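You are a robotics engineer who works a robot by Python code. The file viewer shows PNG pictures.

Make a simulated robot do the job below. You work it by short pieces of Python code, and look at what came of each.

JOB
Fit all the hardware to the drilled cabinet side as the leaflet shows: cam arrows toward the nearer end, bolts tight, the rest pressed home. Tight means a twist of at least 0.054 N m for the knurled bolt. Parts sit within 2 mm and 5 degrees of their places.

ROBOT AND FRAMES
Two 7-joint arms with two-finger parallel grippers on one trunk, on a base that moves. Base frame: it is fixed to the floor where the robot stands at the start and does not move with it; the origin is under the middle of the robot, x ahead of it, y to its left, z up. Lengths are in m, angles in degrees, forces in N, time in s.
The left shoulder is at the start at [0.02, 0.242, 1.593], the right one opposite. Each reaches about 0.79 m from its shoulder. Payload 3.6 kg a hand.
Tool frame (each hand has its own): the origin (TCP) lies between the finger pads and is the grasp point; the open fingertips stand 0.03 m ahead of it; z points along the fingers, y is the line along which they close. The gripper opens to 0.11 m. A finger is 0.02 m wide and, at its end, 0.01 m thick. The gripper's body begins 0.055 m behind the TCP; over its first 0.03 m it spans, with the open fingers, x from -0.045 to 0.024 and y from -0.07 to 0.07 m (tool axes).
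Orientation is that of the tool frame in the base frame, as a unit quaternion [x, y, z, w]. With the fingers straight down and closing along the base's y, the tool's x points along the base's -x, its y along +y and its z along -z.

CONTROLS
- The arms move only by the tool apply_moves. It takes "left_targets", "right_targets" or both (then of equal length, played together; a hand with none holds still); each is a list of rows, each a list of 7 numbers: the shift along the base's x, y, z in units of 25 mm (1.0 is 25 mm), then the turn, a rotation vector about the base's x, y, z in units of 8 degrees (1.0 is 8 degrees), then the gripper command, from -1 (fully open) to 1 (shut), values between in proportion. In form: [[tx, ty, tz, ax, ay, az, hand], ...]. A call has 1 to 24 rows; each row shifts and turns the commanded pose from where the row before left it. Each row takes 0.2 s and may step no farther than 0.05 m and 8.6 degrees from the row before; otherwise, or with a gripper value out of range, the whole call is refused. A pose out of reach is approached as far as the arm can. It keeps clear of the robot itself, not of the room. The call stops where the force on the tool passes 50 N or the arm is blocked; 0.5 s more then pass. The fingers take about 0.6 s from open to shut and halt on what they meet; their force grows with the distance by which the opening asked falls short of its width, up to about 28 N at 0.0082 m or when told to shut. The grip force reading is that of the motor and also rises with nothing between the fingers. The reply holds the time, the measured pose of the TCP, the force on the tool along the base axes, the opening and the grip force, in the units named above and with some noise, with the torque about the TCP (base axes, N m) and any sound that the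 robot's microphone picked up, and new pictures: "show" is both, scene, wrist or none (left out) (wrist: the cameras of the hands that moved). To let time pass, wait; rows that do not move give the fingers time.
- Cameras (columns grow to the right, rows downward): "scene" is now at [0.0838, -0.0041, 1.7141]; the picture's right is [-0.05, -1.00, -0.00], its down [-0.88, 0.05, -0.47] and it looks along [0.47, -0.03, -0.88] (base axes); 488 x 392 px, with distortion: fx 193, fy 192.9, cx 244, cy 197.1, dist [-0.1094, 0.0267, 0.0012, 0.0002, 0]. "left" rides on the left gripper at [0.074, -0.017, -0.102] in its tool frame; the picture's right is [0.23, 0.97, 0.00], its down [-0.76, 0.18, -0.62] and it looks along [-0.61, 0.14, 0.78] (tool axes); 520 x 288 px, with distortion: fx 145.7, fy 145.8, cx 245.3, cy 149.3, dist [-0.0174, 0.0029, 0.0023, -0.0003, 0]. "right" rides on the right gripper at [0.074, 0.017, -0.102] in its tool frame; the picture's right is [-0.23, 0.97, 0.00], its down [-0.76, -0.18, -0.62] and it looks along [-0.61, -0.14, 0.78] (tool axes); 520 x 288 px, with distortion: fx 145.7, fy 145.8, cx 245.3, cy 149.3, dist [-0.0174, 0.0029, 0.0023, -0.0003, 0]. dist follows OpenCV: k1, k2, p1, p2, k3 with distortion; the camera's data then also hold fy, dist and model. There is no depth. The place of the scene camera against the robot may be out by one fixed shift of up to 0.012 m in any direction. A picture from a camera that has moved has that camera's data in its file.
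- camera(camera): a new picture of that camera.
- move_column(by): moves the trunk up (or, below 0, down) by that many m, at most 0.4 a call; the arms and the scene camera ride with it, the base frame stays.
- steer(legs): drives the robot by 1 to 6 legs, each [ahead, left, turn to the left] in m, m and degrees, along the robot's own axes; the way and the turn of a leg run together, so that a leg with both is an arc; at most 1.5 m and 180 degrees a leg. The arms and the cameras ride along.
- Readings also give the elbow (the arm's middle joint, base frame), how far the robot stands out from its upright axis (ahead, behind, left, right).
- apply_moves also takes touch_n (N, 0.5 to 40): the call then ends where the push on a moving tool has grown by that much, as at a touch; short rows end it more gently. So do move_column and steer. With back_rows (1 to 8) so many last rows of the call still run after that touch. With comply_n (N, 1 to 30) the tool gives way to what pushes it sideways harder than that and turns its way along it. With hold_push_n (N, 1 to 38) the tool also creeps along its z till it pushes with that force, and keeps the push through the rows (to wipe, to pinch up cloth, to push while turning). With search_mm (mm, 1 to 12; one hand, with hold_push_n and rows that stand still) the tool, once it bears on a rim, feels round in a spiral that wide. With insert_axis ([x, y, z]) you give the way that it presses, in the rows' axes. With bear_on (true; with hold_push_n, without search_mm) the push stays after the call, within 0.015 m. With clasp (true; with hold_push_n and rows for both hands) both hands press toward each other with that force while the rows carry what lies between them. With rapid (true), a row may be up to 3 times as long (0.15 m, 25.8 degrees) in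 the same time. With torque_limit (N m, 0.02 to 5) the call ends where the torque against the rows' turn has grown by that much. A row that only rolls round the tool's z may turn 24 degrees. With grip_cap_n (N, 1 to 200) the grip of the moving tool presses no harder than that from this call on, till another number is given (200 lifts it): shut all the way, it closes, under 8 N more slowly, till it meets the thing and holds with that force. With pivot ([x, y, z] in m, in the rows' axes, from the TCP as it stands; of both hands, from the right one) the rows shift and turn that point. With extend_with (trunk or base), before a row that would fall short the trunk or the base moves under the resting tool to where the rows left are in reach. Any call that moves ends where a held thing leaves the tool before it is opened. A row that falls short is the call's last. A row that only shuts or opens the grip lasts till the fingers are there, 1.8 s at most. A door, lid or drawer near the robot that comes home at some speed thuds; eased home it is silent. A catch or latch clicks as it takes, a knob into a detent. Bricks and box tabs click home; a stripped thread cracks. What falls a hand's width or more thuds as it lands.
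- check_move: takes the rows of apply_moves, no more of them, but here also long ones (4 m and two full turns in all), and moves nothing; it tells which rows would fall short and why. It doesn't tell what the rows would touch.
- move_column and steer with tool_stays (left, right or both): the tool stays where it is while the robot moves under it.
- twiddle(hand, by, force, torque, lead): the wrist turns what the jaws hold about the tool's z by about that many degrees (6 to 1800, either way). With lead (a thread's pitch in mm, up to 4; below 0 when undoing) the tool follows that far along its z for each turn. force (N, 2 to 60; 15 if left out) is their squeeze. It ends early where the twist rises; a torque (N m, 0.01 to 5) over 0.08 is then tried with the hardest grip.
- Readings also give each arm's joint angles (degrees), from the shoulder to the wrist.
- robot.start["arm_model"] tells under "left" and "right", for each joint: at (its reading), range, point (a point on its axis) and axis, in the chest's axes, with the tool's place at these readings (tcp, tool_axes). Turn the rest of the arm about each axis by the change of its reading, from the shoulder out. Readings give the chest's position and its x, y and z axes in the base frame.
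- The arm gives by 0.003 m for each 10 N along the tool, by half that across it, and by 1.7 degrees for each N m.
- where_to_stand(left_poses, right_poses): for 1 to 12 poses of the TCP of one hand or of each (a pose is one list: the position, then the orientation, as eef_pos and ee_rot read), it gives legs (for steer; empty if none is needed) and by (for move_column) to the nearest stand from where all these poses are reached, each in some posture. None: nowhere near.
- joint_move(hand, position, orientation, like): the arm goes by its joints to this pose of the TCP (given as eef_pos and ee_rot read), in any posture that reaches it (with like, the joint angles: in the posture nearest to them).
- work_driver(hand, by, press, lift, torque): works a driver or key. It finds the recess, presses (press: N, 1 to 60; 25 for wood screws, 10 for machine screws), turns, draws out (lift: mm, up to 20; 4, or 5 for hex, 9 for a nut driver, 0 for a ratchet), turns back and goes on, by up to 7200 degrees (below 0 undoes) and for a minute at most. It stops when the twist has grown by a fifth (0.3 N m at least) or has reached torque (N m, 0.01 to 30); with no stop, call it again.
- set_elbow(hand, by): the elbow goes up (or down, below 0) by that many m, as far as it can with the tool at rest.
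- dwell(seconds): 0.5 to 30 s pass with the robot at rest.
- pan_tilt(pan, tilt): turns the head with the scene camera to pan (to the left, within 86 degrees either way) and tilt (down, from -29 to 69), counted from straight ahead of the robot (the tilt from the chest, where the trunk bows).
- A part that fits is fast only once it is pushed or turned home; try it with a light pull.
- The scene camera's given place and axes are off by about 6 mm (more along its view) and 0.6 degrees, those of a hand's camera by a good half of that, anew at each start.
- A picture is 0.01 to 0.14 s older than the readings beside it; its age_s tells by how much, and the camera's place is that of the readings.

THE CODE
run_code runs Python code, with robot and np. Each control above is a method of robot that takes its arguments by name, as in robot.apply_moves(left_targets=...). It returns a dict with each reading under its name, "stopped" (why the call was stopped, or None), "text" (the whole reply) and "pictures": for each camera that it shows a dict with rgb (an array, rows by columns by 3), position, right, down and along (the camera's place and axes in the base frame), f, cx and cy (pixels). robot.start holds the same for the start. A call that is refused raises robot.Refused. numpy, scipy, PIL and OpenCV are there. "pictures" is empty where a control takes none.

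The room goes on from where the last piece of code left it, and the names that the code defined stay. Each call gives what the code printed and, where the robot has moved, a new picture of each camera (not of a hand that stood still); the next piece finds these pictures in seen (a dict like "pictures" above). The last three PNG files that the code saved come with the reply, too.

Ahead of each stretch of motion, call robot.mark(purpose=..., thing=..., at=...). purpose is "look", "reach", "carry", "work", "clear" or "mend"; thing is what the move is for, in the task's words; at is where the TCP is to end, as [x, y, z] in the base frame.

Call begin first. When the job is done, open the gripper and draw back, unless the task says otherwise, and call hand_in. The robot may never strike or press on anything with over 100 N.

Request:
begin()

```text
The code runs in /workdir/runs/start0.
t: 0.0
left_eef_pos: [0.3454, 0.0484, 1.1196]
left_ee_rot: [0.0, 1.0, 0.0, 0.0]
left_force: [0.3, 0.0, 0.1]
left_ft_torque: [0.02, -0.01, 0.01]
left_width: 0.11
left_finger_force: 0.0
left_joint angles: [11.0, -3.4, -33.1, 88.2, 46.0, -123.2, 76.4]
left_elbow: [0.1029, 0.2075, 1.2908]
right_eef_pos: [0.3637, -0.3062, 1.1024]
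right_ee_rot: [0.0, 1.0, 0.0, 0.0]
right_force: [-0.3, 0.0, 0.0]
right_ft_torque: [-0.01, 0.03, 0.0]
right_width: 0.1099
right_finger_force: 0.0
right_joint angles: [6.9, -4.8, 16.8, 91.8, 132.7, 119.6, 122.3]
right_elbow: [0.085, -0.2247, 1.285]
trunk travel left (down, up): [-0.706, 0.057]
robot x, y, heading: [-0.0012, -0.001, 0.2]
stands out: [0.422, 0.28, 0.302, 0.375]
chest position: [0.001, 0.0002, 1.5916]
chest axes: [[1.0, 0.0, -0.0012], [0.0, 1.0, 0.0001], [0.0012, -0.0001, 1.0]]
head pan, tilt: [-3.1, 61.8]
at 0 s; pictures: scene, right, left
```

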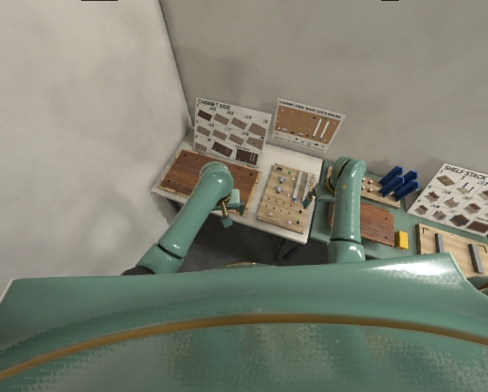

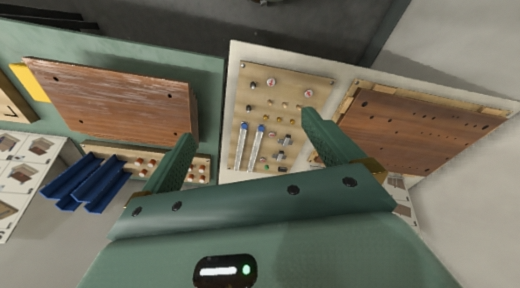

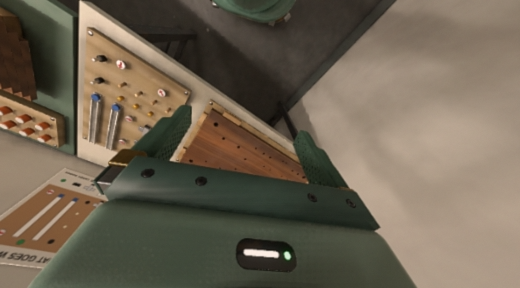

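```python
from PIL import Image
import cv2, os
print(os.getcwd())
print(robot.start.keys())
P=robot.start['pictures']
for k,v in P.items():
    print(k,{a:(b if a!='rgb' else b.shape) for a,b in v.items()})
def up(p,box,s,name):
    im=Image.fromarray(p['rgb'] if isinstance(p,dict) else p)
    if box: im=im.crop(box)
    im=im.resize((int(im.width*s),int(im.height*s)),Image.LANCZOS); im.save(name)
up(P['scene'],(140,80,370,260),5,'a.png')
up(P['right'],(200,20,520,220),4,'b.png')
up(P['left'],(0,0,320,288),4,'c.png')
print(robot.start['arm_model'])
```

```text
/workdir/runs/start0
dict_keys(['stopped', 'text', 't', 'left_eef_pos', 'left_ee_rot', 'left_force', 'left_ft_torque', 'left_width', 'left_finger_force', 'left_joint angles', 'left_elbow', 'right_eef_pos', 'right_ee_rot', 'right_force', 'right_ft_torque', 'right_width', 'right_finger_force', 'right_joint angles', 'right_elbow', 'trunk travel left (down, up)', 'robot x, y, heading', 'stands out', 'chest position', 'chest axes', 'head pan, tilt', 'pictures', 'arm_model'])
scene {'position': array([ 0.0838, -0.0041,  1.7141]), 'right': array([-5.370e-02, -9.986e-01, -1.000e-04]), 'down': array([-0.8804,  0.0474, -0.4719]), 'along': array([ 0.4713, -0.0253, -0.8816]), 'f': 193.0, 'cx': 244.0, 'cy': 197.1, 'fy': 192.9, 'dist': array([-0.1094,  0.0267,  0.0012,  0.0002,  0.    ]), 'model': 'radial', 'age_s': 0.027, 'rgb': (392, 488, 3)}
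right {'position': array([ 0.2887, -0.2873,  1.2043]), 'right': array([ 2.274e-01,  9.738e-01, -5.000e-04]), 'down': array([ 0.7624, -0.1777,  0.6222]), 'along': array([ 0.6058, -0.142 , -0.7828]), 'f': 145.7, 'cx': 245.3, 'cy': 149.3, 'fy': 145.8, 'dist': array([-0.0174,  0.0029,  0.0023, -0.0003,  0.    ]), 'model': 'radial', 'age_s': 0.032, 'rgb': (288, 520, 3)}
left {'position': array([0.2721, 0.0304, 1.2204]), 'right': array([-2.287e-01,  9.735e-01,  9.000e-04]), 'down': array([0.7611, 0.1782, 0.6236]), 'along': array([ 0.6069,  0.1433, -0.7818]), 'f': 145.7, 'cx': 245.3, 'cy': 149.3, 'fy': 145.8, 'dist': array([-0.0174,  0.0029,  0.0023, -0.0003,  0.    ]), 'model': 'radial', 'age_s': 0.027, 'rgb': (288, 520, 3)}
{'left': {'at': [11.0, -3.39, -33.13, 88.22, 45.95, -123.17, 76.42], 'range': [[-66.0, 170.0], [-23.0, 147.0], [-147.0, 147.0], [2.0, 144.0], [-164.0, 164.0], [-164.0, 164.0], [-172.0, 172.0]], 'point': [[0.0196, 0.1738, 0.0002], [0.0196, 0.2418, 0.0002], [0.0374, 0.2363, -0.0915], [0.1028, 0.2075, -0.2999], [0.1834, 0.1558, -0.3138], [0.3442, 0.0487, -0.2822], [0.3443, 0.0487, -0.3372]], 'axis': [[0.0, -1.0, 0.0001], [0.9816, 0.0, 0.191], [-0.1907, 0.0592, 0.9799], [-0.5459, -0.836, -0.0558], [-0.8214, 0.5471, -0.1612], [-0.8423, -0.2034, 0.4991], [-0.0013, 0.0001, 1.0]], 'slides': [False, False, False, False, False, False, False], 'tcp': [0.3445, 0.0486, -0.4722], 'tool_axes': [[-1.0, -0.0001, -0.0013], [-0.0001, 1.0, -0.0001], [0.0013, -0.0001, -1.0]]}, 'right': {'at': [6.93, -4.82, 16.8, 91.76, 132.71, 119.64, 122.28], 'range': [[-66.0, 170.0], [-23.0, 147.0], [-147.0, 147.0], [2.0, 144.0], [-164.0, 164.0], [-164.0, 164.0], [-172.0, 172.0]], 'point': [[0.0196, -0.1736, 0.0003], [0.0196, -0.2416, 0.0003], [0.0308, -0.2337, -0.0923], [0.0849, -0.2238, -0.3057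], [0.1768, -0.2484, -0.3232], [0.3626, -0.3053, -0.2993], [0.3627, -0.3053, -0.3543]], 'axis': [[0.0, -1.0, 0.0001], [-0.9927, 0.0, -0.1209], [0.1204, 0.084, -0.9892], [-0.2773, -0.9539, -0.1148], [0.9491, -0.2905, 0.122], [0.7328, 0.4627, -0.4989], [0.0015, 0.0004, -1.0]], 'slides': [False, False, False, False, False, False, False], 'tcp': [0.3629, -0.3052, -0.4893], 'tool_axes': [[-1.0, -0.0001, -0.0015], [-0.0001, 1.0, 0.0004], [0.0015, 0.0004, -1.0]]}}
at 0 s; pictures: a.png, b.png, c.png
```

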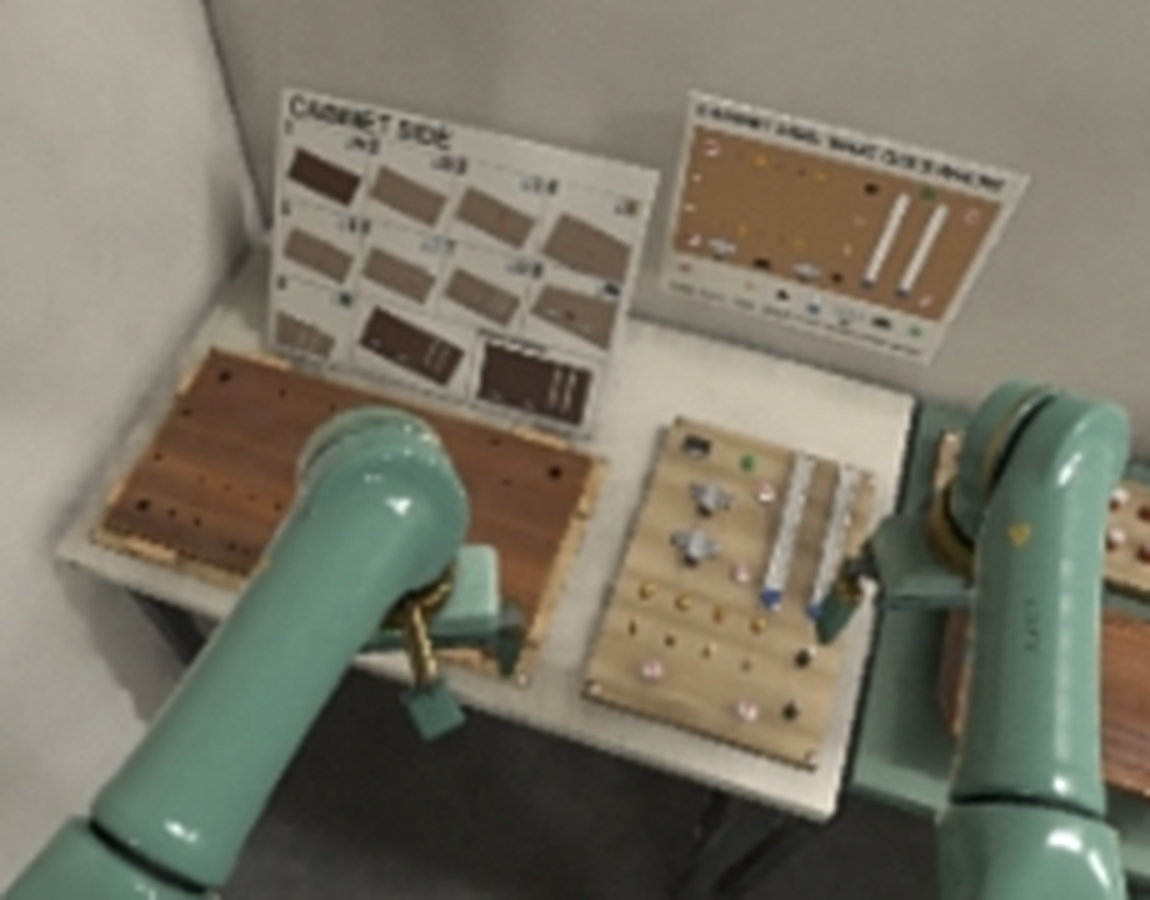

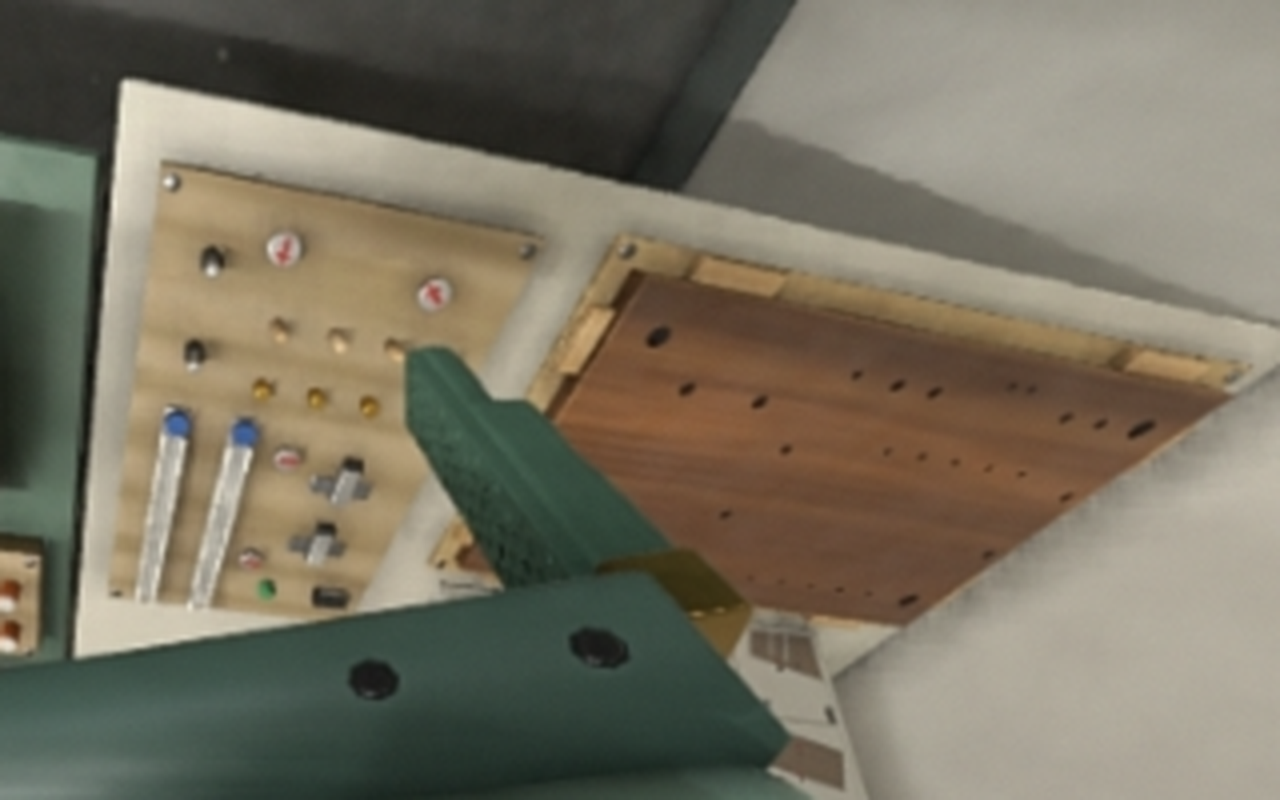

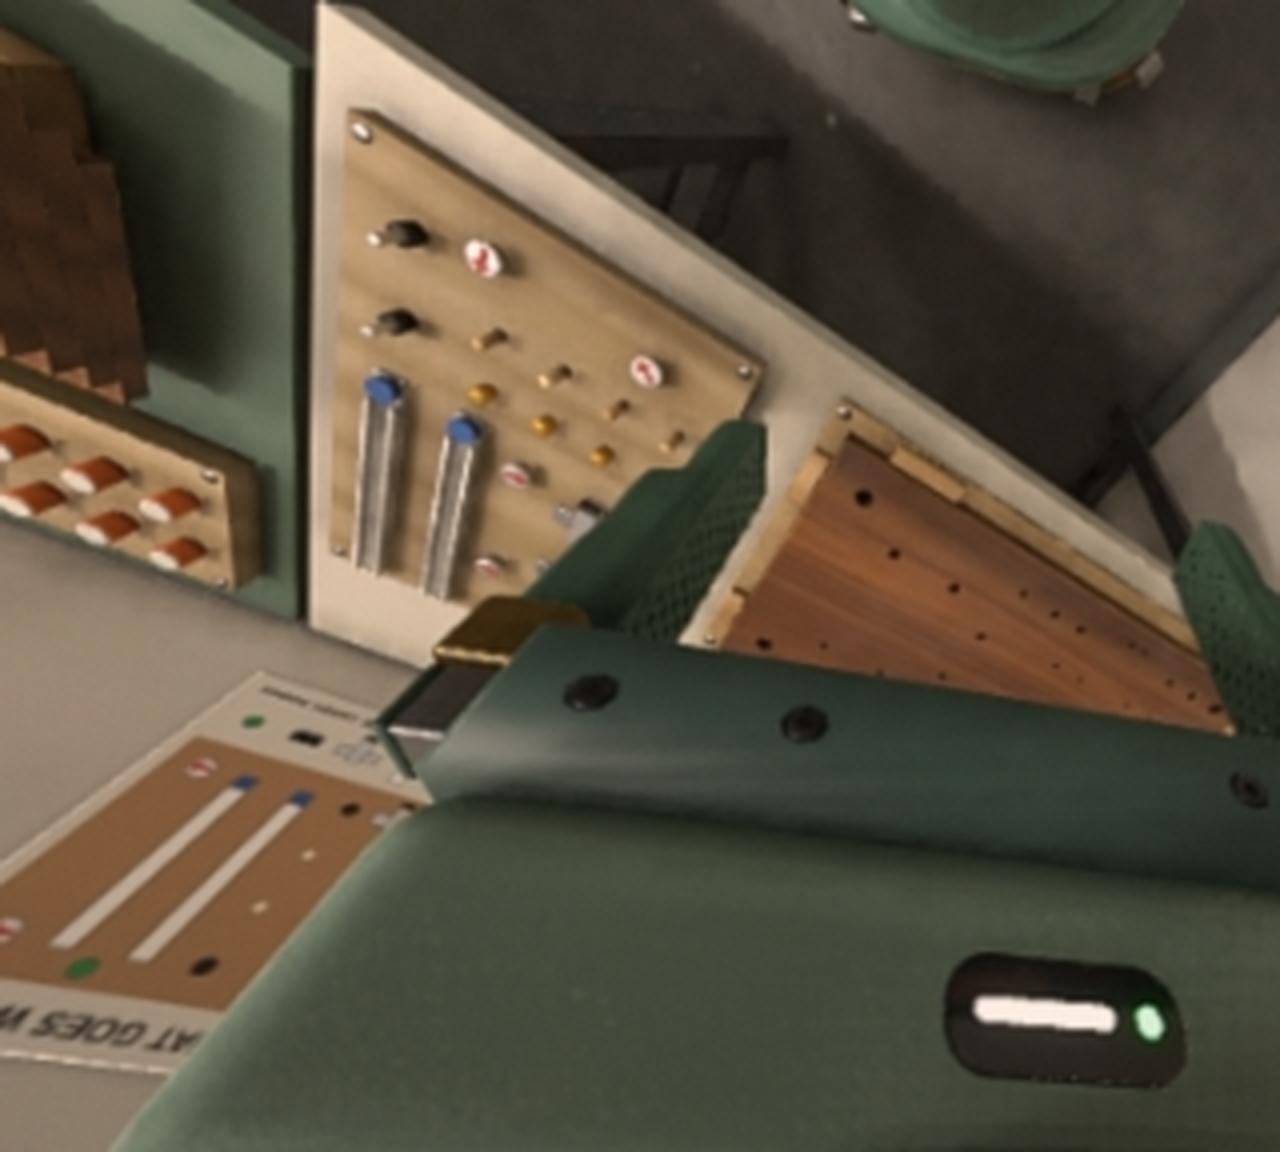

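```python
from scipy.spatial.transform import Rotation as Rot
from scipy.optimize import least_squares
np.set_printoptions(precision=4,suppress=True,linewidth=160)
def Kof(p): return np.array([[p['f'],0,p['cx']],[0,p['fy'],p['cy']],[0,0,1.]])
def Rc(p): return np.stack([p['right'],p['down'],p['along']],1)
def ray(p,uv):
    n=cv2.undistortPointsIter(np.array(uv,float).reshape(-1,1,2),Kof(p),np.array(p['dist'],float),None,None,(3,50,1e-9)).reshape(-1,2)
    d=np.c_[n,np.ones(len(n))]@Rc(p).T
    d/=np.linalg.norm(d,axis=1)[:,None]
    return d[0] if np.ndim(uv)==1 else d
def proj(p,X):
    X=np.array(X,float); c=(X.reshape(-1,3)-p['position'])@np.linalg.inv(Rc(p)).T
    x=c[:,0]/c[:,2]; y=c[:,1]/c[:,2]; k1,k2,p1,p2,k3=p['dist']; r2=x*x+y*y
    g=1+k1*r2+k2*r2*r2+k3*r2**3
    xd=x*g+2*p1*x*y+p2*(r2+2*x*x); yd=y*g+p1*(r2+2*y*y)+2*p2*x*y
    o=np.c_[p['f']*xd+p['cx'],p['fy']*yd+p['cy']]
    return o[0] if X.ndim==1 else o
def onz(p,uv,z):
    d=ray(p,uv); t=(z-p['position'][2])/d[...,2]
    return p['position']+d*np.array(t)[...,None]
def tri(obs):
    A=np.zeros((3,3));b=np.zeros(3)
    for p,uv in obs:
        d=ray(p,uv);M=np.eye(3)-np.outer(d,d);A+=M;b+=M@p['position']
    X=np.linalg.solve(A,b)
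    return X,[np.round(proj(p,X)-uv,1) for p,uv in obs]
S,Rr,L=P['scene'],P['right'],P['left']
fs=lambda x,y:(140+x/5-.4,80+y/5-.4)
fr=lambda x,y:(200+x/4-.4,20+y/4-.4)
fl=lambda x,y:(x/4-.4,y/4-.4)
print('cam',tri([(S,fs(748,711)),(Rr,fr(284,249)),(L,fl(483,259))]))
print('cam2',tri([(S,fs(652,668)),(Rr,fr(435,293)),(L,fl(646,371))]))
print('screw',tri([(S,fs(594,689)),(Rr,fr(527,250)),(L,fl(745,371))]))
print('screw2',tri([(S,fs(522,680)),(Rr,fr(627,249)),(L,fl(844,410))]))
print('hole far right',tri([(S,fs(555,471)),(L,fl(764,644))]))
print('hole near right',tri([(Rr,fr(657,336)),(L,fl(863,497))]))
print('hole near left',tri([(S,fs(143,506)),(Rr,fr(1141,429)),(L,fl(1215,709))]))
print('hole far left',tri([(S,fs(225,377)),(Rr,fr(908,601))]))
print('leaf2 cam br',tri([(S,fs(926,301)),(L,fl(201,768))]))
print('leaf2 green',tri([(S,fs(928,192)),(L,fl(82,968))]))
print('table corner',tri([(S,fs(832,815)),(Rr,fr(124,80)),(L,fl(322,4))]))
```

```text
cam (array([ 0.3966, -0.2456,  0.829 ]), [array([0.8, 2.2]), array([1.5, 2.4]), array([0.4, 2.2])])
cam2 (array([ 0.4448, -0.1564,  0.8299]), [array([0.8, 2.5]), array([0.9, 2.8]), array([0.7, 2.3])])
screw (array([ 0.4336, -0.097 ,  0.8177]), [array([0.5, 2. ]), array([0.5, 2.4]), array([0.3, 1.7])])
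screw2 (array([ 0.4507, -0.0284,  0.8074]), [array([0.9, 2.1]), array([0.5, 2.3]), array([0.9, 1.9])])
hole far right (array([ 0.7239, -0.0855,  0.7875]), [array([1.5, 1. ]), array([1.9, 1.8])])
hole near right (array([ 0.5025, -0.0089,  0.8242]), [array([0. , 0.3]), array([ 0. , -0.3])])
hole near left (array([0.6791, 0.3864, 0.815 ]), [array([0.6, 1.9]), array([-2.9,  2.9]), array([1.7, 1. ])])
hole far left (array([0.8649, 0.3181, 0.8136]), [array([-0.4,  1.4]), array([-0.6,  2.2])])
leaf2 cam br (array([ 0.8231, -0.5019,  0.9403]), [array([1.4, 1.9]), array([2.6, 3.2])])
leaf2 green (array([ 0.8467, -0.4619,  1.0744]), [array([1.4, 1.5]), array([3.2, 2.7])])
table corner (array([ 0.2957, -0.3169,  0.8021]), [array([0.6, 2.2]), array([2.7, 3.1]), array([-1.7,  1.6])])
at 0 s; pictures: none, as the robot has not moved
```

```python
print('wall floor R',onz(Rr,fr(685,187),0),onz(Rr,fr(797,0),0))
print('wall floor L',onz(L,fl(1130,440),0),onz(L,fl(1280,300),0))
for n,uv in dict(tl=(58,548),tr=(832,815),fr=(917,400),fl=(255,245)).items(): print(n,onz(S,fs(*uv),0.80))
print('base', onz(L,fl(1050,85),0.15),onz(L,fl(880,35),0.15))
print('legs', onz(L,fl(780,145),0.0),onz(L,fl(1120,410),0.0),onz(L,fl(1090,500),0.0))
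def ortho(p,o,ex,ey,w,h,res,fill=0):
    o=np.array(o,float);ex=np.array(ex,float);ey=np.array(ey,float)
    a,b=np.meshgrid(np.arange(int(w/res))*res,np.arange(int(h/res))*res)
    X=o+a[...,None]*ex+b[...,None]*ey
    uv=proj(p,X.reshape(-1,3)).reshape(a.shape+(2,)).astype(np.float32)
    dep=(X-p['position'])@p['along']
    uv[dep<0.2*np.linalg.norm(X-p['position'],axis=-1)]=-100
    return cv2.remap(p['rgb'],uv[...,0],uv[...,1],cv2.INTER_CUBIC)
im=[ortho(p,[1.1,0.65,0.82],[0,-1,0],[-1,0,0],1.2,0.9,0.001) for p in (S,Rr)]
Image.fromarray(im[0]).save('a.png');Image.fromarray(im[1]).save('b.png')
```

```text
wall floor R [0.6687 0.5717 0.    ] [0.4228 0.6704 0.    ]
wall floor L [0.7087 0.4679 0.    ] [0.3755 0.641  0.    ]
tl [0.6515 0.4898 0.8   ]
tr [ 0.3069 -0.3166  0.8   ]
fr [ 0.8081 -0.5297  0.8   ]
fl [1.1226 0.3053 0.8   ]
base [0.1897 0.1084 0.15  ] [ 0.1925 -0.1285  0.15  ]
legs [ 0.3535 -0.2962  0.    ] [0.6502 0.4215 0.    ] [0.8708 0.4325 0.    ]
at 0 s; pictures: a.png, b.png
```

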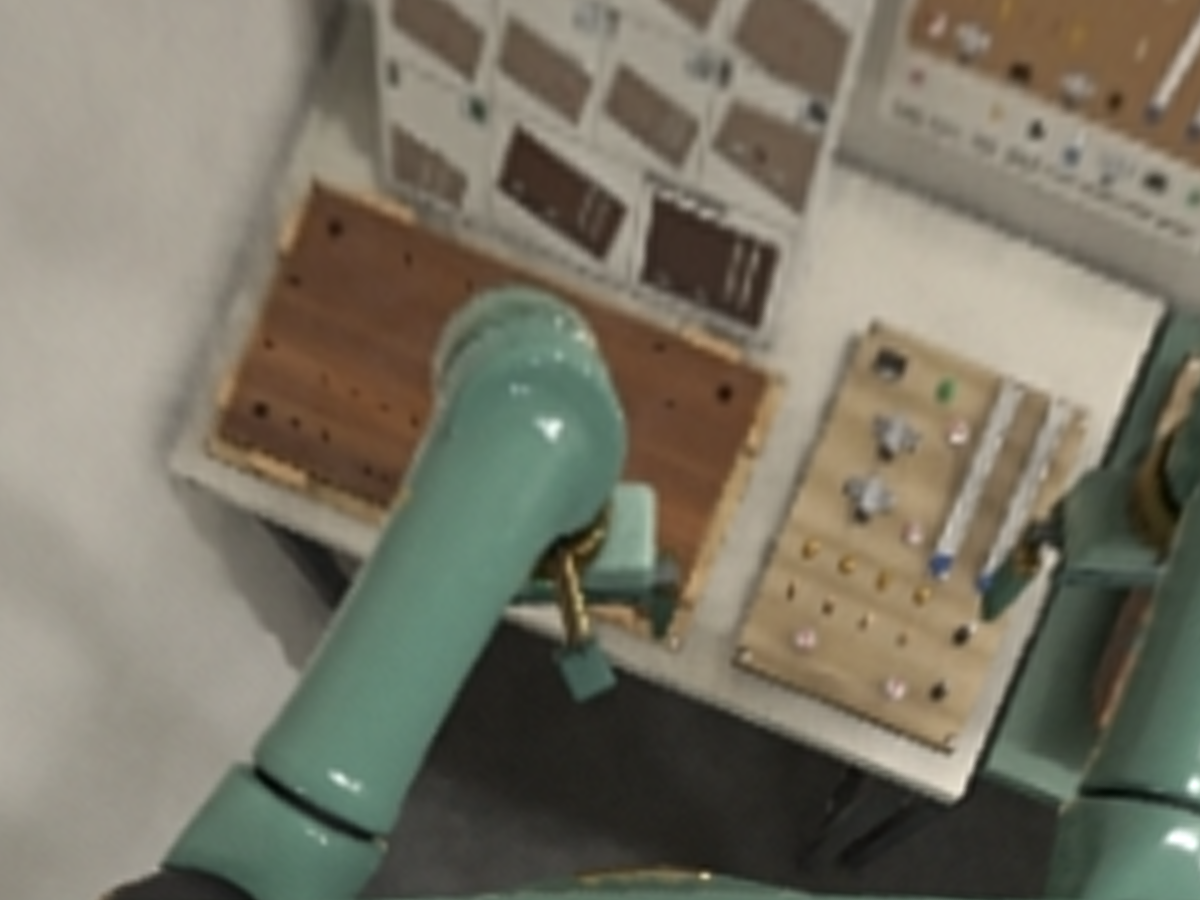

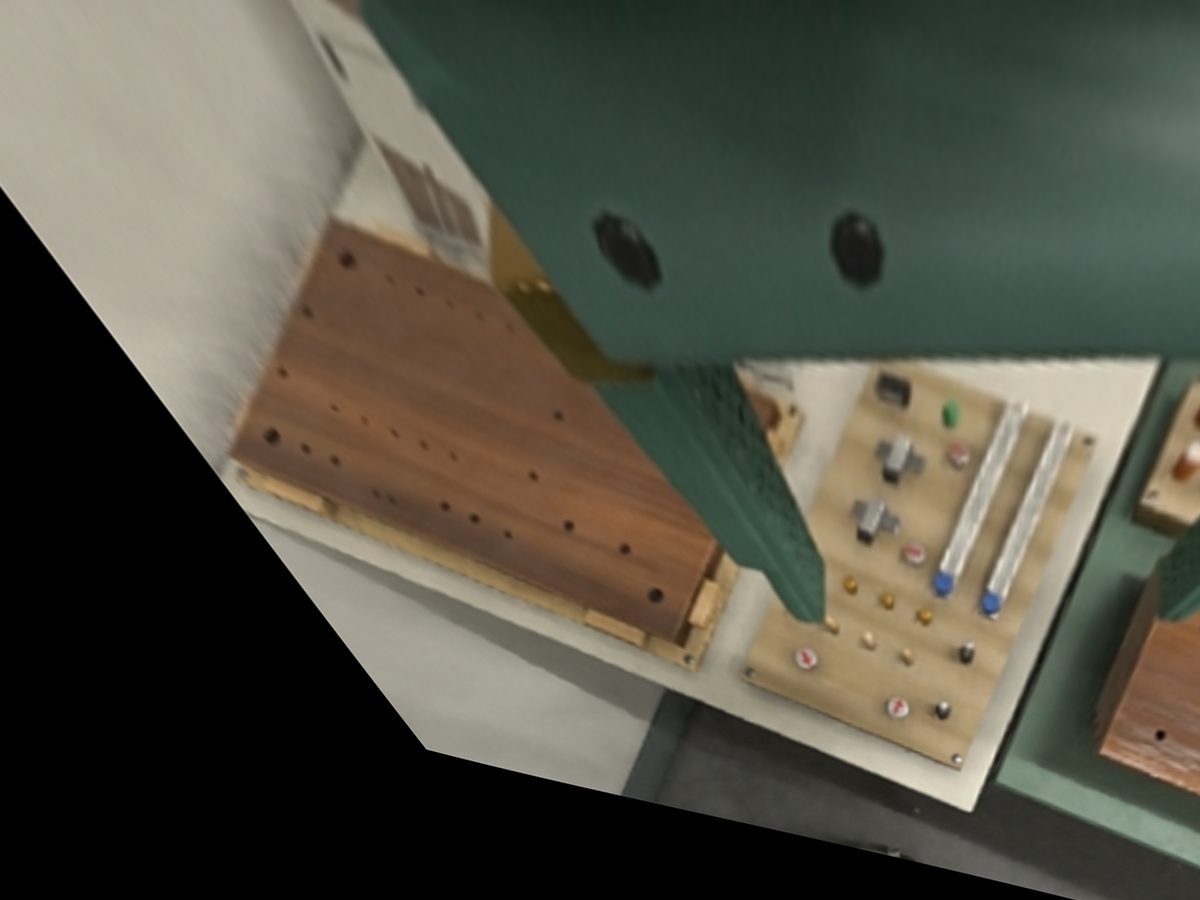

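```python
TH=np.radians(-23.1)
AH=np.array([np.cos(TH),np.sin(TH),0]);LH=np.array([-np.sin(TH),np.cos(TH),0]);ZH=np.array([0,0,1.])
def W(a,l,z): return a*AH+l*LH+z*ZH
def B(X): X=np.array(X); return np.stack([X@AH,X@LH,X@ZH],-1)
R0=Rot.from_quat([0,1,0,0])
def Rd(yaw): return Rot.from_euler('z',TH+np.radians(yaw))*R0   # fingers down, yaw relative to the bench
def pose(a,l,z,yaw=0): return list(W(a,l,z))+list(Rd(yaw).as_quat())
for pts in ([(0.47,-0.1),(0.77,0.06),(0.47,0.62),(0.67,0.62),(0.67,0.19),(0.66,-0.1)],[(0.47,-0.1),(0.77,0.06),(0.47,0.4),(0.67,0.4),(0.67,0.19),(0.66,-0.1)]):
  for h in ('right','left'):
    try:
        r=robot.where_to_stand(**{h+'_poses':[pose(a,l,0.87) for a,l in pts]})
        print(h,r['text'] if r else r)
    except Exception as e: print(e)
for n,uv in dict(bl=(272,362),br=(590,436),tl=(283,90),tr=(658,172)).items(): print(n,B(onz(S,fs(*uv),0.80)), B(ray(S,fs(*uv))))
print(B(S['position']))
```

```text
right legs: [[0.3, 0.225, 0.0], [0.0, 0.0, 15.0]]
by: -0.5
left legs: [[0.225, 0.0, 0.0], [0.0, 0.0, -60.0]]
by: -0.4
right legs: [[0.225, 0.225, 0.0]]
by: -0.5
left legs: [[0.15, -0.075, 0.0], [0.0, 0.0, -30.0]]
by: -0.5
bl [0.732  0.5994 0.8   ] [ 0.5185  0.4526 -0.7255]
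br [0.7562 0.1908 0.8   ] [ 0.5895  0.1407 -0.7954]
tl [1.2409 0.8507 0.8   ] [ 0.6871  0.4857 -0.5404]
tr [1.2441 0.2454 0.8   ] [ 0.7786  0.1445 -0.6107]
[0.0787 0.0291 1.7141]
at 0 s; pictures: scene
```

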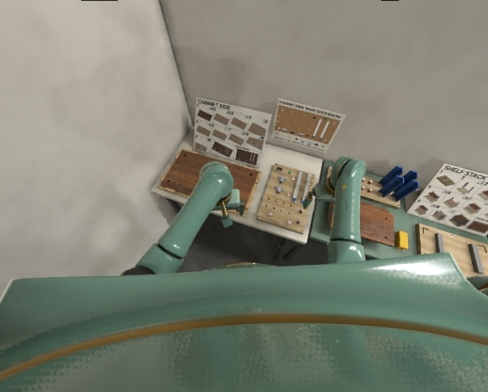

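```python
AM=robot.start['arm_model']
def fk(h,q):
    m=AM[h];R=np.eye(3);t=np.zeros(3);pts=[]
    for i in range(7):
        p=np.array(m['point'][i]);a=np.array(m['axis'][i]);a=a/np.linalg.norm(a)
        pts.append(R@p+t)
        Ri=cv2.Rodrigues(a*np.radians(q[i]-m['at'][i]))[0]
        t=t+R@(p-Ri@p);R=R@Ri
    return R@np.array(m['tcp'])+t,R@np.array(m['tool_axes']).T,np.array(pts)
def ik(h,p,R,q0,w=1e-5):
    rg=np.array(AM[h]['range'])
    def f(q):
        t,Rq,_=fk(h,q)
        return np.r_[(t-p),0.2*cv2.Rodrigues(Rq@R.T)[0].ravel(),w*(q-q0)]
    s=least_squares(f,np.clip(q0,rg[:,0]+3.1,rg[:,1]-3.1),bounds=(rg[:,0]+3,rg[:,1]-3),max_nfev=60)
    return s.x,np.linalg.norm(s.fun[:6])
q0=np.array(AM['left']['at'])
pts=[(0.50,-0.11),(0.68,-0.11),(0.77,0.06),(0.48,0.04),(0.47,0.2),(0.47,0.4),(0.47,0.62),(0.67,0.62),(0.67,0.19)]
for (sa,sl,hd,cz) in [(0.2,0.09,-37,1.2),(0.2,0.05,-20,1.2),(0.17,0.05,-25,1.2),(0.2,0.03,0,1.2),(0.2,0.05,-20,1.27)]:
    Rch=Rot.from_euler('z',TH+np.radians(hd)).as_matrix();c=W(sa,sl,cz)
    print(sa,sl,hd,cz,'shoulder',B(c+Rch@[0.02,0.242,0]))
    for a,l in pts:
        q,e=ik('left',Rch.T@(W(a,l,0.86)-c),Rch.T@Rd(0).as_matrix(),q0)
        print('  ',a,l,np.round(q),round(e,4),B(c+Rch@fk('left',q)[2][3]).round(2))
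```

```text
0.2 0.09 -37 1.2 shoulder [0.3616 0.2712 1.2   ]
   0.5 -0.11 [  13.  -20.  -24.  100.   57. -161.  130.] 0.0113 [0.36 0.12 0.92]
   0.68 -0.11 [  37.  -14.   -2.   72.   45. -143.   99.] 0.0 [0.48 0.09 0.98]
   0.77 0.06 [  31.   16.   -4.   84.   81. -152.  103.] 0.0 [0.55 0.23 0.96]
   0.48 0.04 [ -14.  -20.  -16.  133.   45. -161.  106.] 0.0177 [0.26 0.2  0.91]
   0.47 0.2 [   7.   61.  -47.  141.   90. -116.  140.] 0.0471 [0.55 0.46 1.04]
   0.47 0.4 [ -63.   13.   50.  141.   90. -114.   58.] 0.0244 [0.21 0.5  1.05]
   0.47 0.62 [ -52.   10.   82.  109.   99. -126.   20.] 0.0 [0.22 0.48 1.01]
   0.67 0.62 [ -23.   37.   73.   83.   87. -139.   29.] 0.0 [0.42 0.49 0.98]
   0.67 0.19 [   2.   51.  -10.  120.   99. -130.  113.] 0.0 [0.53 0.44 1.  ]
0.2 0.05 -20 1.2 shoulder [0.3016 0.2706 1.2   ]
   0.5 -0.11 [  33.   -6.  -55.   93.   92. -155.  149.] 0.0 [0.45 0.16 0.95]
   0.68 -0.11 [  46.  -15.  -24.   56.   55. -130.   96.] 0.0 [0.49 0.1  1.01]
   0.77 0.06 [  42.    0.   -8.   66.   59. -138.   80.] 0.0 [0.52 0.19 0.99]
   0.48 0.04 [ -10.  -20.  -22.  127.   45. -161.   97.] 0.0181 [0.24 0.17 0.91]
   0.47 0.2 [  12.   54.  -45.  141.   94. -127.  130.] 0.0155 [0.44 0.48 1.01]
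   0.47 0.4 [ -42.   25.   38.  140.   97. -139.   71.] 0.0 [0.2  0.47 0.98]
   0.47 0.62 [ -33.   27.   69.  104.   99. -142.   28.] 0.0 [0.23 0.47 0.97]
   0.67 0.62 [   0.   50.   38.   68.   83. -127.   24.] 0.0 [0.41 0.5  1.01]
   0.67 0.19 [  24.   38.  -26.  106.   99. -138.  105.] 0.0 [0.48 0.4  0.98]
0.17 0.05 -25 1.2 shoulder [0.2904 0.2609 1.2   ]
   0.5 -0.11 [  35.    0.  -51.   94.   93. -152.  147.] 0.0 [0.45 0.16 0.95]
   0.68 -0.11 [  46.  -15.  -11.   55.   45. -130.   89.] 0.0 [0.47 0.09 1.01]
   0.77 0.06 [  44.    6.   -7.   63.   60. -135.   79.] 0.0 [0.52 0.19 1.  ]
   0.48 0.04 [  -7.  -20.  -15.  127.   46. -161.   95.] 0.0196 [0.23 0.16 0.91]
   0.47 0.2 [   6.   60.  -37.  141.   91. -120.  126.] 0.0111 [0.44 0.48 1.03]
   0.47 0.4 [ -42.   24.   43.  138.   98. -138.   70.] 0.0 [0.2  0.46 0.98]
   0.47 0.62 [ -34.   27.   73.  100.   97. -141.   26.] 0.0 [0.23 0.47 0.98]
   0.67 0.62 [  -0.   51.   44.   62.   79. -125.   19.] 0.0 [0.42 0.48 1.02]
   0.67 0.19 [  21.   41.  -19.  104.   98. -137.  102.] 0.0 [0.47 0.39 0.98]
0.2 0.03 0 1.2 shoulder [0.22  0.272 1.2  ]
   0.5 -0.11 [  32.  -20.  -59.   80.   79. -147.  126.] 0.0 [0.38 0.14 0.97]
   0.68 -0.11 [ 72. -20. -90.  37. 101. -90.  85.] 0.0217 [0.49 0.14 1.11]
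   0.77 0.06 [ 70. -18. -28.  11.  49. -96.  52.] 0.0042 [0.5  0.16 1.12]
   0.48 0.04 [  41.   13.  -71.  113.  101. -142.  139.] 0.0 [0.43 0.31 0.97]
   0.47 0.2 [ -10.  -20.   -7.  133.   47. -161.   61.] 0.0201 [0.2  0.16 0.91]
   0.47 0.4 [ -12.   47.    3.  127.  100. -135.   76.] 0.0 [0.21 0.5  0.99]
   0.47 0.62 [  -5.   41.   34.   93.   94. -141.   31.] 0.0 [0.22 0.49 0.97]
   0.67 0.62 [  50.   41.   -8.   36.   67. -111.    8.] 0.0 [0.42 0.47 1.07]
   0.67 0.19 [  31.   -4.  -11.   85.   71. -158.   80.] 0.0 [0.4  0.25 0.95]
0.2 0.05 -20 1.27 shoulder [0.3016 0.2706 1.27  ]
   0.5 -0.11 [  19.  -12.  -43.   85.   56. -136.  117.] 0.0 [0.38 0.15 0.99]
   0.68 -0.11 [  46.  -15.  -27.   43.   44. -109.   84.] 0.0 [0.49 0.1  1.08]
   0.77 0.06 [  41.    4.  -16.   55.   52. -116.   70.] 0.0 [0.52 0.2  1.05]
   0.48 0.04 [  -6.   -7.  -26.  117.   52. -150.  103.] 0.0 [0.28 0.23 0.96]
   0.47 0.2 [ -21.   20.  -13.  135.   68. -140.   98.] 0.0 [0.26 0.39 0.98]
   0.47 0.4 [ -36.   13.   34.  130.   75. -128.   50.] 0.0 [0.18 0.41 1.01]
   0.47 0.62 [ -31.   24.   62.   96.   81. -122.   12.] 0.0 [0.23 0.46 1.03]
   0.67 0.62 [   1.   49.   30.   58.   75. -108.   12.] 0.0 [0.41 0.49 1.08]
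   0.67 0.19 [  13.   15.   -5.   98.   71. -140.   82.] 0.0 [0.42 0.31 0.98]
at 0 s; pictures: none, as the robot has not moved
```

```python
robot.mark(purpose='reach',thing='cabinet side and hardware tray',at=[0.345,0.048,1.12])
r=robot.move_column(by=-0.29,tool_stays='both')
print(r['text'])
```

```text
t: 1.1
left_eef_pos: [0.3455, 0.0481, 1.1197]
left_ee_rot: [0.0, 1.0, 0.0, 0.0]
left_force: [0.1, 0.5, -0.3]
left_ft_torque: [0.0, 0.02, 0.04]
left_width: 0.11
left_finger_force: 0.0
left_joint angles: [10.5, -4.9, -31.4, 91.3, 47.6, -128.7, 78.2]
left_elbow: [0.0992, 0.2005, 1.2733]
left hand out of reach, approached as far as the arm can: row 1
right_eef_pos: [0.3643, -0.3056, 1.1019]
right_ee_rot: [0.0, 1.0, 0.0, 0.0]
right_force: [-0.2, -0.3, -1.1]
right_ft_torque: [-0.02, 0.01, -0.02]
right_width: 0.1099
right_finger_force: 0.0
right_joint angles: [6.8, -3.6, 15.2, 94.9, 130.8, 125.1, 120.3]
right_elbow: [0.0838, -0.2318, 1.2712]
trunk travel left (down, up): [-0.688, 0.075]
robot x, y, heading: [-0.0012, -0.001, 0.2]
stands out: [0.422, 0.28, 0.3, 0.375]
chest position: [0.0008, -0.0002, 1.5749]
chest axes: [[1.0, 0.0, -0.0018], [0.0, 1.0, 0.0], [0.0018, 0.0, 1.0]]
head pan, tilt: [-3.1, 61.8]
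at 1 s; pictures: scene
```

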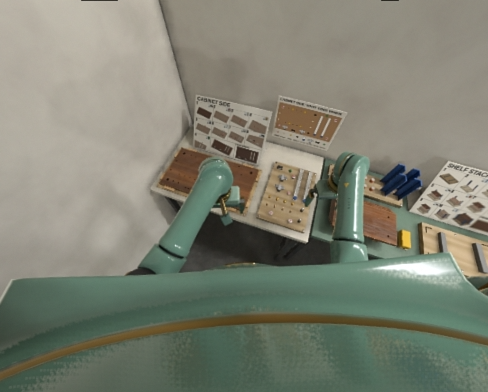

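```python
ST={'r':r}
def cur(h='left'):
    r=ST['r'];return np.array(r[h+'_eef_pos']),Rot.from_quat(r[h+'_ee_rot'])
def lin(dp,drot,g,n):
    return [list(np.array(dp)/n/0.025)+list(np.array(drot)/n/8)+[g] for i in range(n)]
lr=lin([0.10,0.05,0.17],[0,0,0],-1,6);rr=lin([-0.07,-0.10,0.10],[0,0,0],-1,6)
print(robot.check_move(left_targets=lr,right_targets=rr)['text'])
```

```text
every row is in reach
at 1 s; pictures: scene
```

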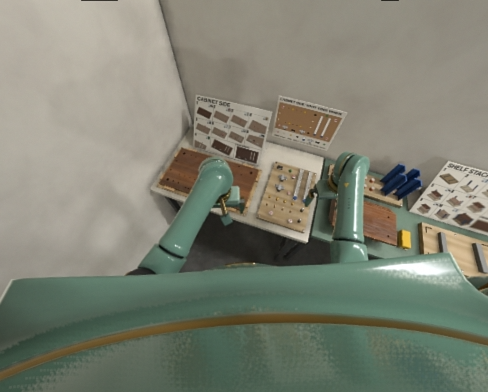

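```python
lr=lin([-0.03,0.045,0.14],[0,0,0],-1,5);rr=lin([-0.08,-0.10,0.12],[0,0,0],-1,5)
c=robot.check_move(left_targets=lr,right_targets=rr)['text'];print(c)
if c.startswith('every'):
    robot.mark(purpose='reach',thing='hardware tray',at=[0.315,0.093,0.99])
    r=robot.apply_moves(left_targets=lr,right_targets=rr,show='none');print(r['stopped'])
    r=robot.move_column(by=-0.27);ST['r']=r
    print(r['text'])
```

```text
every row is in reach
None
t: 7.4
left_eef_pos: [0.3146, 0.0932, 0.9896]
left_ee_rot: [0.0, 1.0, 0.0, 0.0]
left_force: [-0.5, -0.1, 0.2]
left_ft_torque: [0.01, -0.01, 0.0]
left_width: 0.11
left_finger_force: 0.1
left_joint angles: [80.4, 31.0, -102.0, 123.9, 99.5, -97.4, 125.4]
left_elbow: [0.3168, 0.3779, 1.2342]
right_eef_pos: [0.2829, -0.405, 0.9529]
right_ee_rot: [0.0, 1.0, 0.0, 0.0]
right_force: [0.5, 0.4, 0.7]
right_ft_torque: [-0.01, -0.02, 0.01]
right_width: 0.1099
right_finger_force: 0.1
right_joint angles: [-7.3, 26.6, 19.7, 124.1, 139.0, 163.4, 106.3]
right_elbow: [0.0157, -0.3907, 1.0323]
trunk travel left (down, up): [-0.418, 0.345]
robot x, y, heading: [-0.0012, -0.001, 0.2]
stands out: [0.39, 0.28, 0.442, 0.475]
chest position: [0.0221, -0.0004, 1.3065]
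chest axes: [[0.9981, 0.0, -0.0619], [0.0, 1.0, 0.0], [0.0619, 0.0, 0.9981]]
head pan, tilt: [-3.1, 61.8]
at 7 s; pictures: scene, right, left
```

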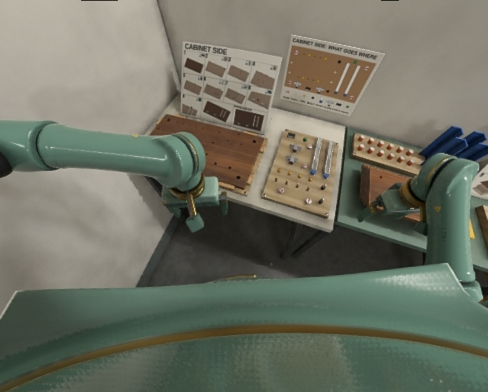

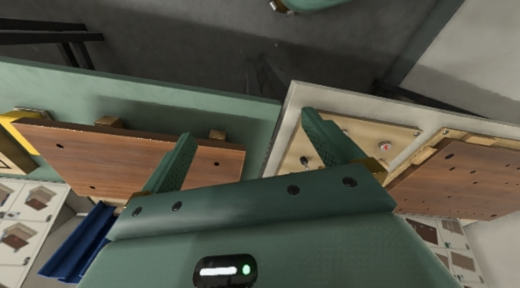

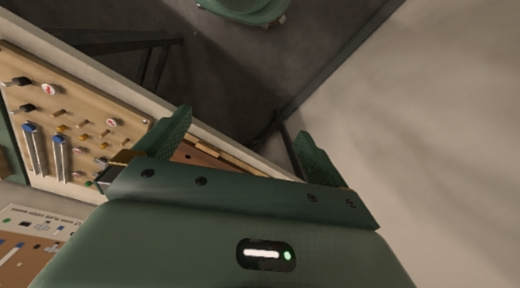

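```python
V={'s1':seen['scene'],'l1':seen['left'],'r1':seen['right']}
def gam(p,g=0.5): return (255*(p['rgb']/255.)**g).astype(np.uint8)
ims=[]
for k in ('s1','l1','r1'):
    p=dict(V[k]);p['rgb']=gam(p)
    ims.append(ortho(p,W(0.7,0.8,0.0),-LH,-AH,1.3,0.8,0.002))
Image.fromarray(np.vstack(ims)).save('a.png')
up(V['s1'],(170,25,395,145),6,'b.png')
```

```text
at 7 s; pictures: a.png, b.png
```

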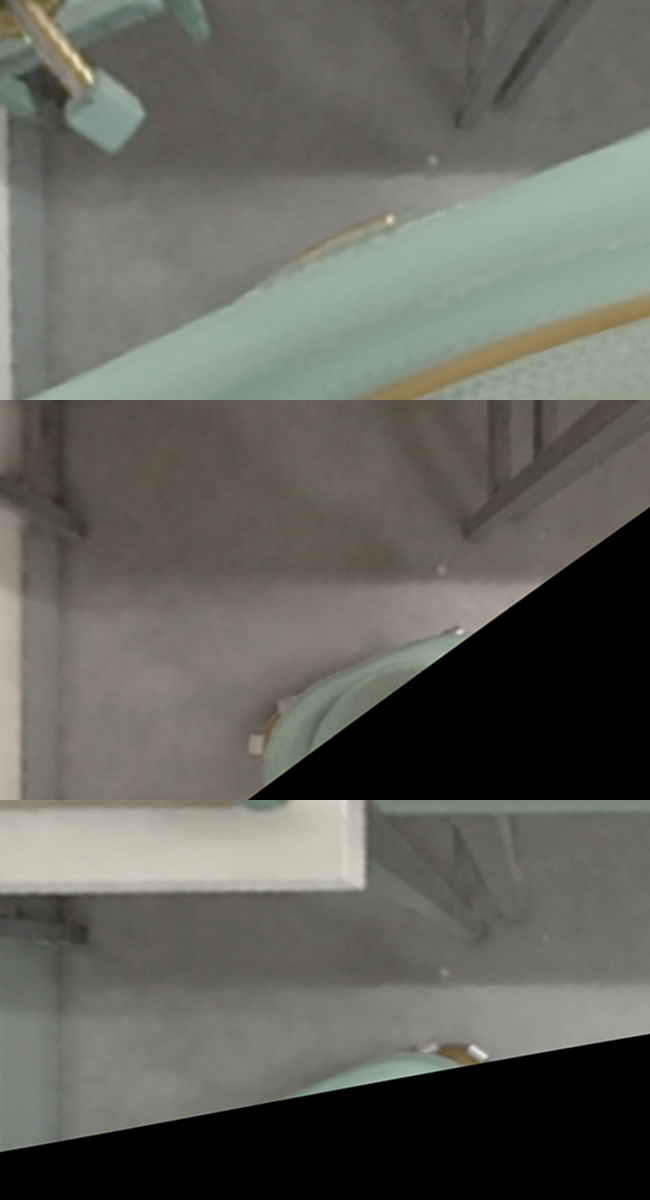

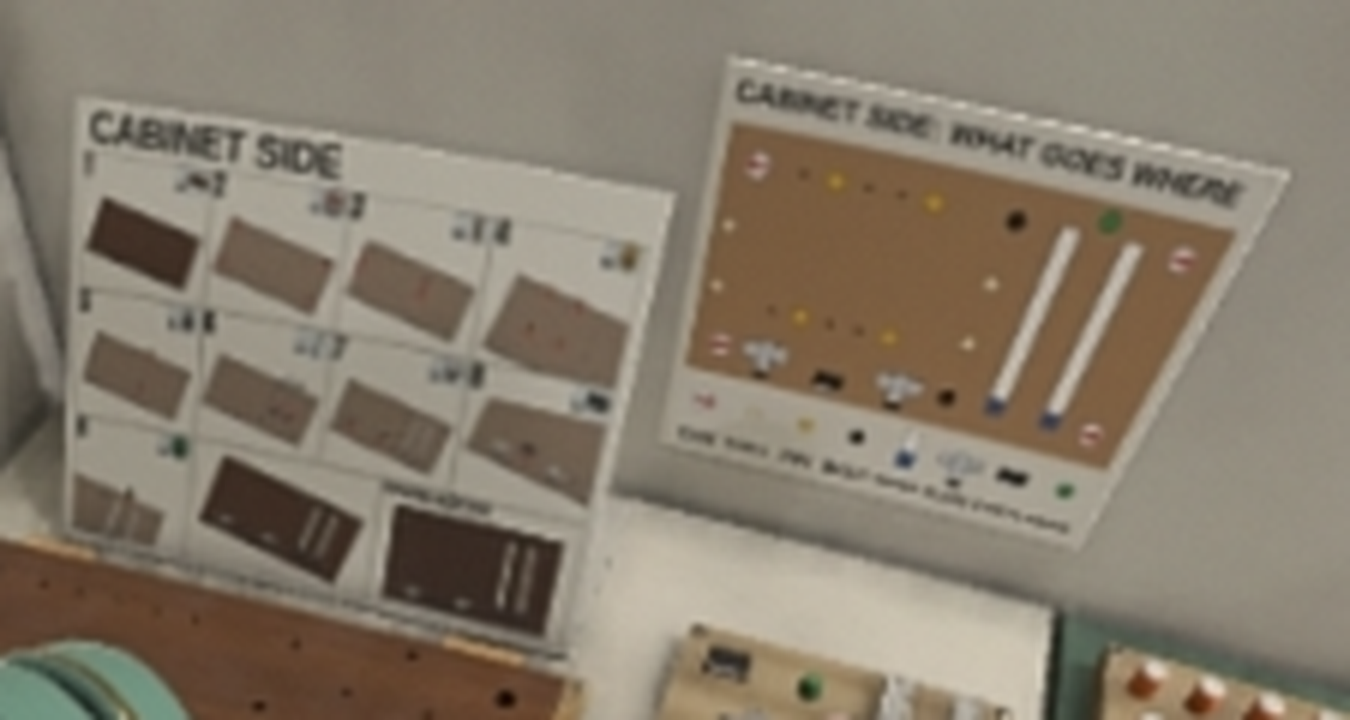

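```python
th=np.radians(-48);tg=W(0.18,0.055,0)[:2]
Vm=np.array([[np.sin(th)/th,-(1-np.cos(th))/th],[(1-np.cos(th))/th,np.sin(th)/th]])
u=np.linalg.solve(Vm,tg);print(u)
robot.mark(purpose='reach',thing='hardware tray',at=list(W(0.505,0.006,0.99)))
r=robot.steer(legs=[[u[0],u[1],-48]]);print(r['text']);V['s2']=r['pictures']['scene']
robot.mark(purpose='look',thing='leaflet and cabinet side',at=list(r['left_eef_pos']))
r=robot.pan_tilt(pan=42,tilt=42);ST['r']=r;print(r['text'])
```

```text
[0.1845 0.0595]
t: 10.0
left_eef_pos: [0.4728, -0.1872, 0.9887]
left_ee_rot: [0.4, 0.917, 0.0, 0.0]
left_force: [-0.2, 0.2, -0.9]
left_ft_torque: [-0.04, -0.04, -0.01]
left_width: 0.11
left_finger_force: 0.1
left_joint angles: [80.3, 31.0, -102.0, 123.9, 99.5, -97.4, 125.3]
left_elbow: [0.6811, 0.004, 1.2362]
right_eef_pos: [0.0849, -0.5031, 0.953]
right_ee_rot: [0.4, 0.917, 0.0, 0.0]
right_force: [-0.1, -0.2, -0.7]
right_ft_torque: [0.0, 0.0, -0.03]
right_width: 0.1099
right_finger_force: 0.0
right_joint angles: [-7.4, 26.4, 19.8, 124.1, 138.9, 163.3, 106.3]
right_elbow: [-0.0857, -0.2956, 1.0311]
trunk travel left (down, up): [-0.419, 0.344]
robot x, y, heading: [0.1919, -0.0201, -47.3]
stands out: [0.39, 0.306, 0.442, 0.475]
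chest position: [0.2042, -0.0362, 1.3063]
chest axes: [[0.6782, -0.7323, -0.0615], [0.7337, 0.6795, 0.0001], [0.0418, -0.0452, 0.9981]]
head pan, tilt: [-3.1, 61.8]
t: 11.5
left_eef_pos: [0.4732, -0.1874, 0.9884]
left_ee_rot: [0.4, 0.916, 0.0, 0.0]
left_force: [0.3, 0.3, -0.6]
left_ft_torque: [-0.01, -0.03, 0.03]
left_width: 0.11
left_finger_force: 0.0
left_joint angles: [80.3, 31.0, -102.0, 123.9, 99.5, -97.4, 125.4]
left_elbow: [0.6811, 0.004, 1.2362]
right_eef_pos: [0.0854, -0.5036, 0.9528]
right_ee_rot: [0.4, 0.917, 0.0, 0.0]
right_force: [-1.2, -0.5, -0.2]
right_ft_torque: [0.04, 0.0, -0.01]
right_width: 0.1099
right_finger_force: 0.0
right_joint angles: [-7.4, 26.4, 19.8, 124.1, 138.9, 163.3, 106.3]
right_elbow: [-0.0857, -0.2956, 1.0311]
trunk travel left (down, up): [-0.419, 0.344]
robot x, y, heading: [0.1917, -0.02, -47.3]
stands out: [0.39, 0.306, 0.442, 0.475]
chest position: [0.2045, -0.0367, 1.3063]
chest axes: [[0.6787, -0.7317, -0.0622], [0.7332, 0.6801, 0.0001], [0.0423, -0.0457, 0.9981]]
head pan, tilt: [41.9, 41.9]
at 12 s; pictures: scene, right, left
```

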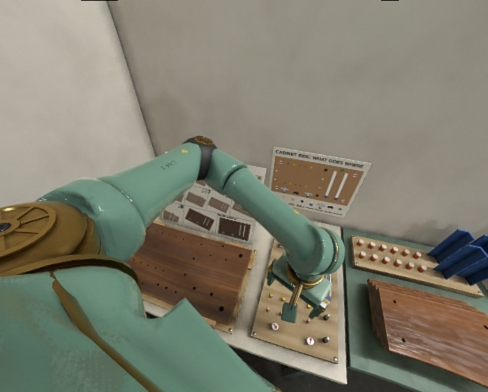

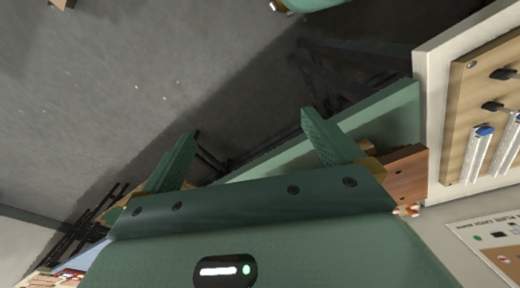

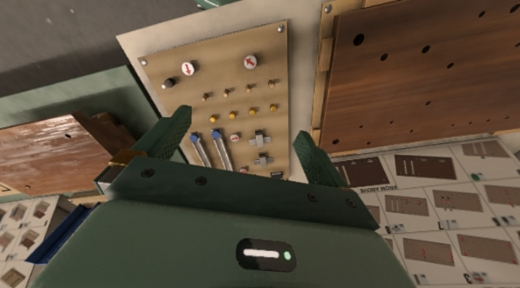

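```python
def snap(cam,n=6):
    ps=[robot.camera(camera=cam)['pictures'][cam] for i in range(n)]
    p=dict(ps[-1]);p['rgb']=np.mean([q['rgb'] for q in ps],0).round().astype(np.uint8)
    for k in ('position','right','down','along'): p[k]=np.mean([q[k] for q in ps],0)
    p['sd']=np.std([q['position'] for q in ps],0);p['sdr']=np.std([q['along'] for q in ps],0)
    return p
V['s3']=snap('scene');V['l2']=snap('left');V['r2']=snap('right',3)
print(V['l2']['sd'],V['l2']['sdr'])
r=robot.camera(camera='left');print(r['text'])
up(V['s3'],(260,138,380,228),10,'a.png')
im=Image.fromarray(V['l2']['rgb']).crop((320,125,520,288)).rotate(180).resize((1200,978),Image.LANCZOS);im.save('b.png')
im=Image.fromarray(V['l2']['rgb']).crop((120,10,320,190)).rotate(180).resize((1200,1080),Image.LANCZOS);im.save('c.png')
```

```text
[0. 0. 0.] [0. 0. 0.]
taken
at 12 s; pictures: a.png, b.png, c.png
```

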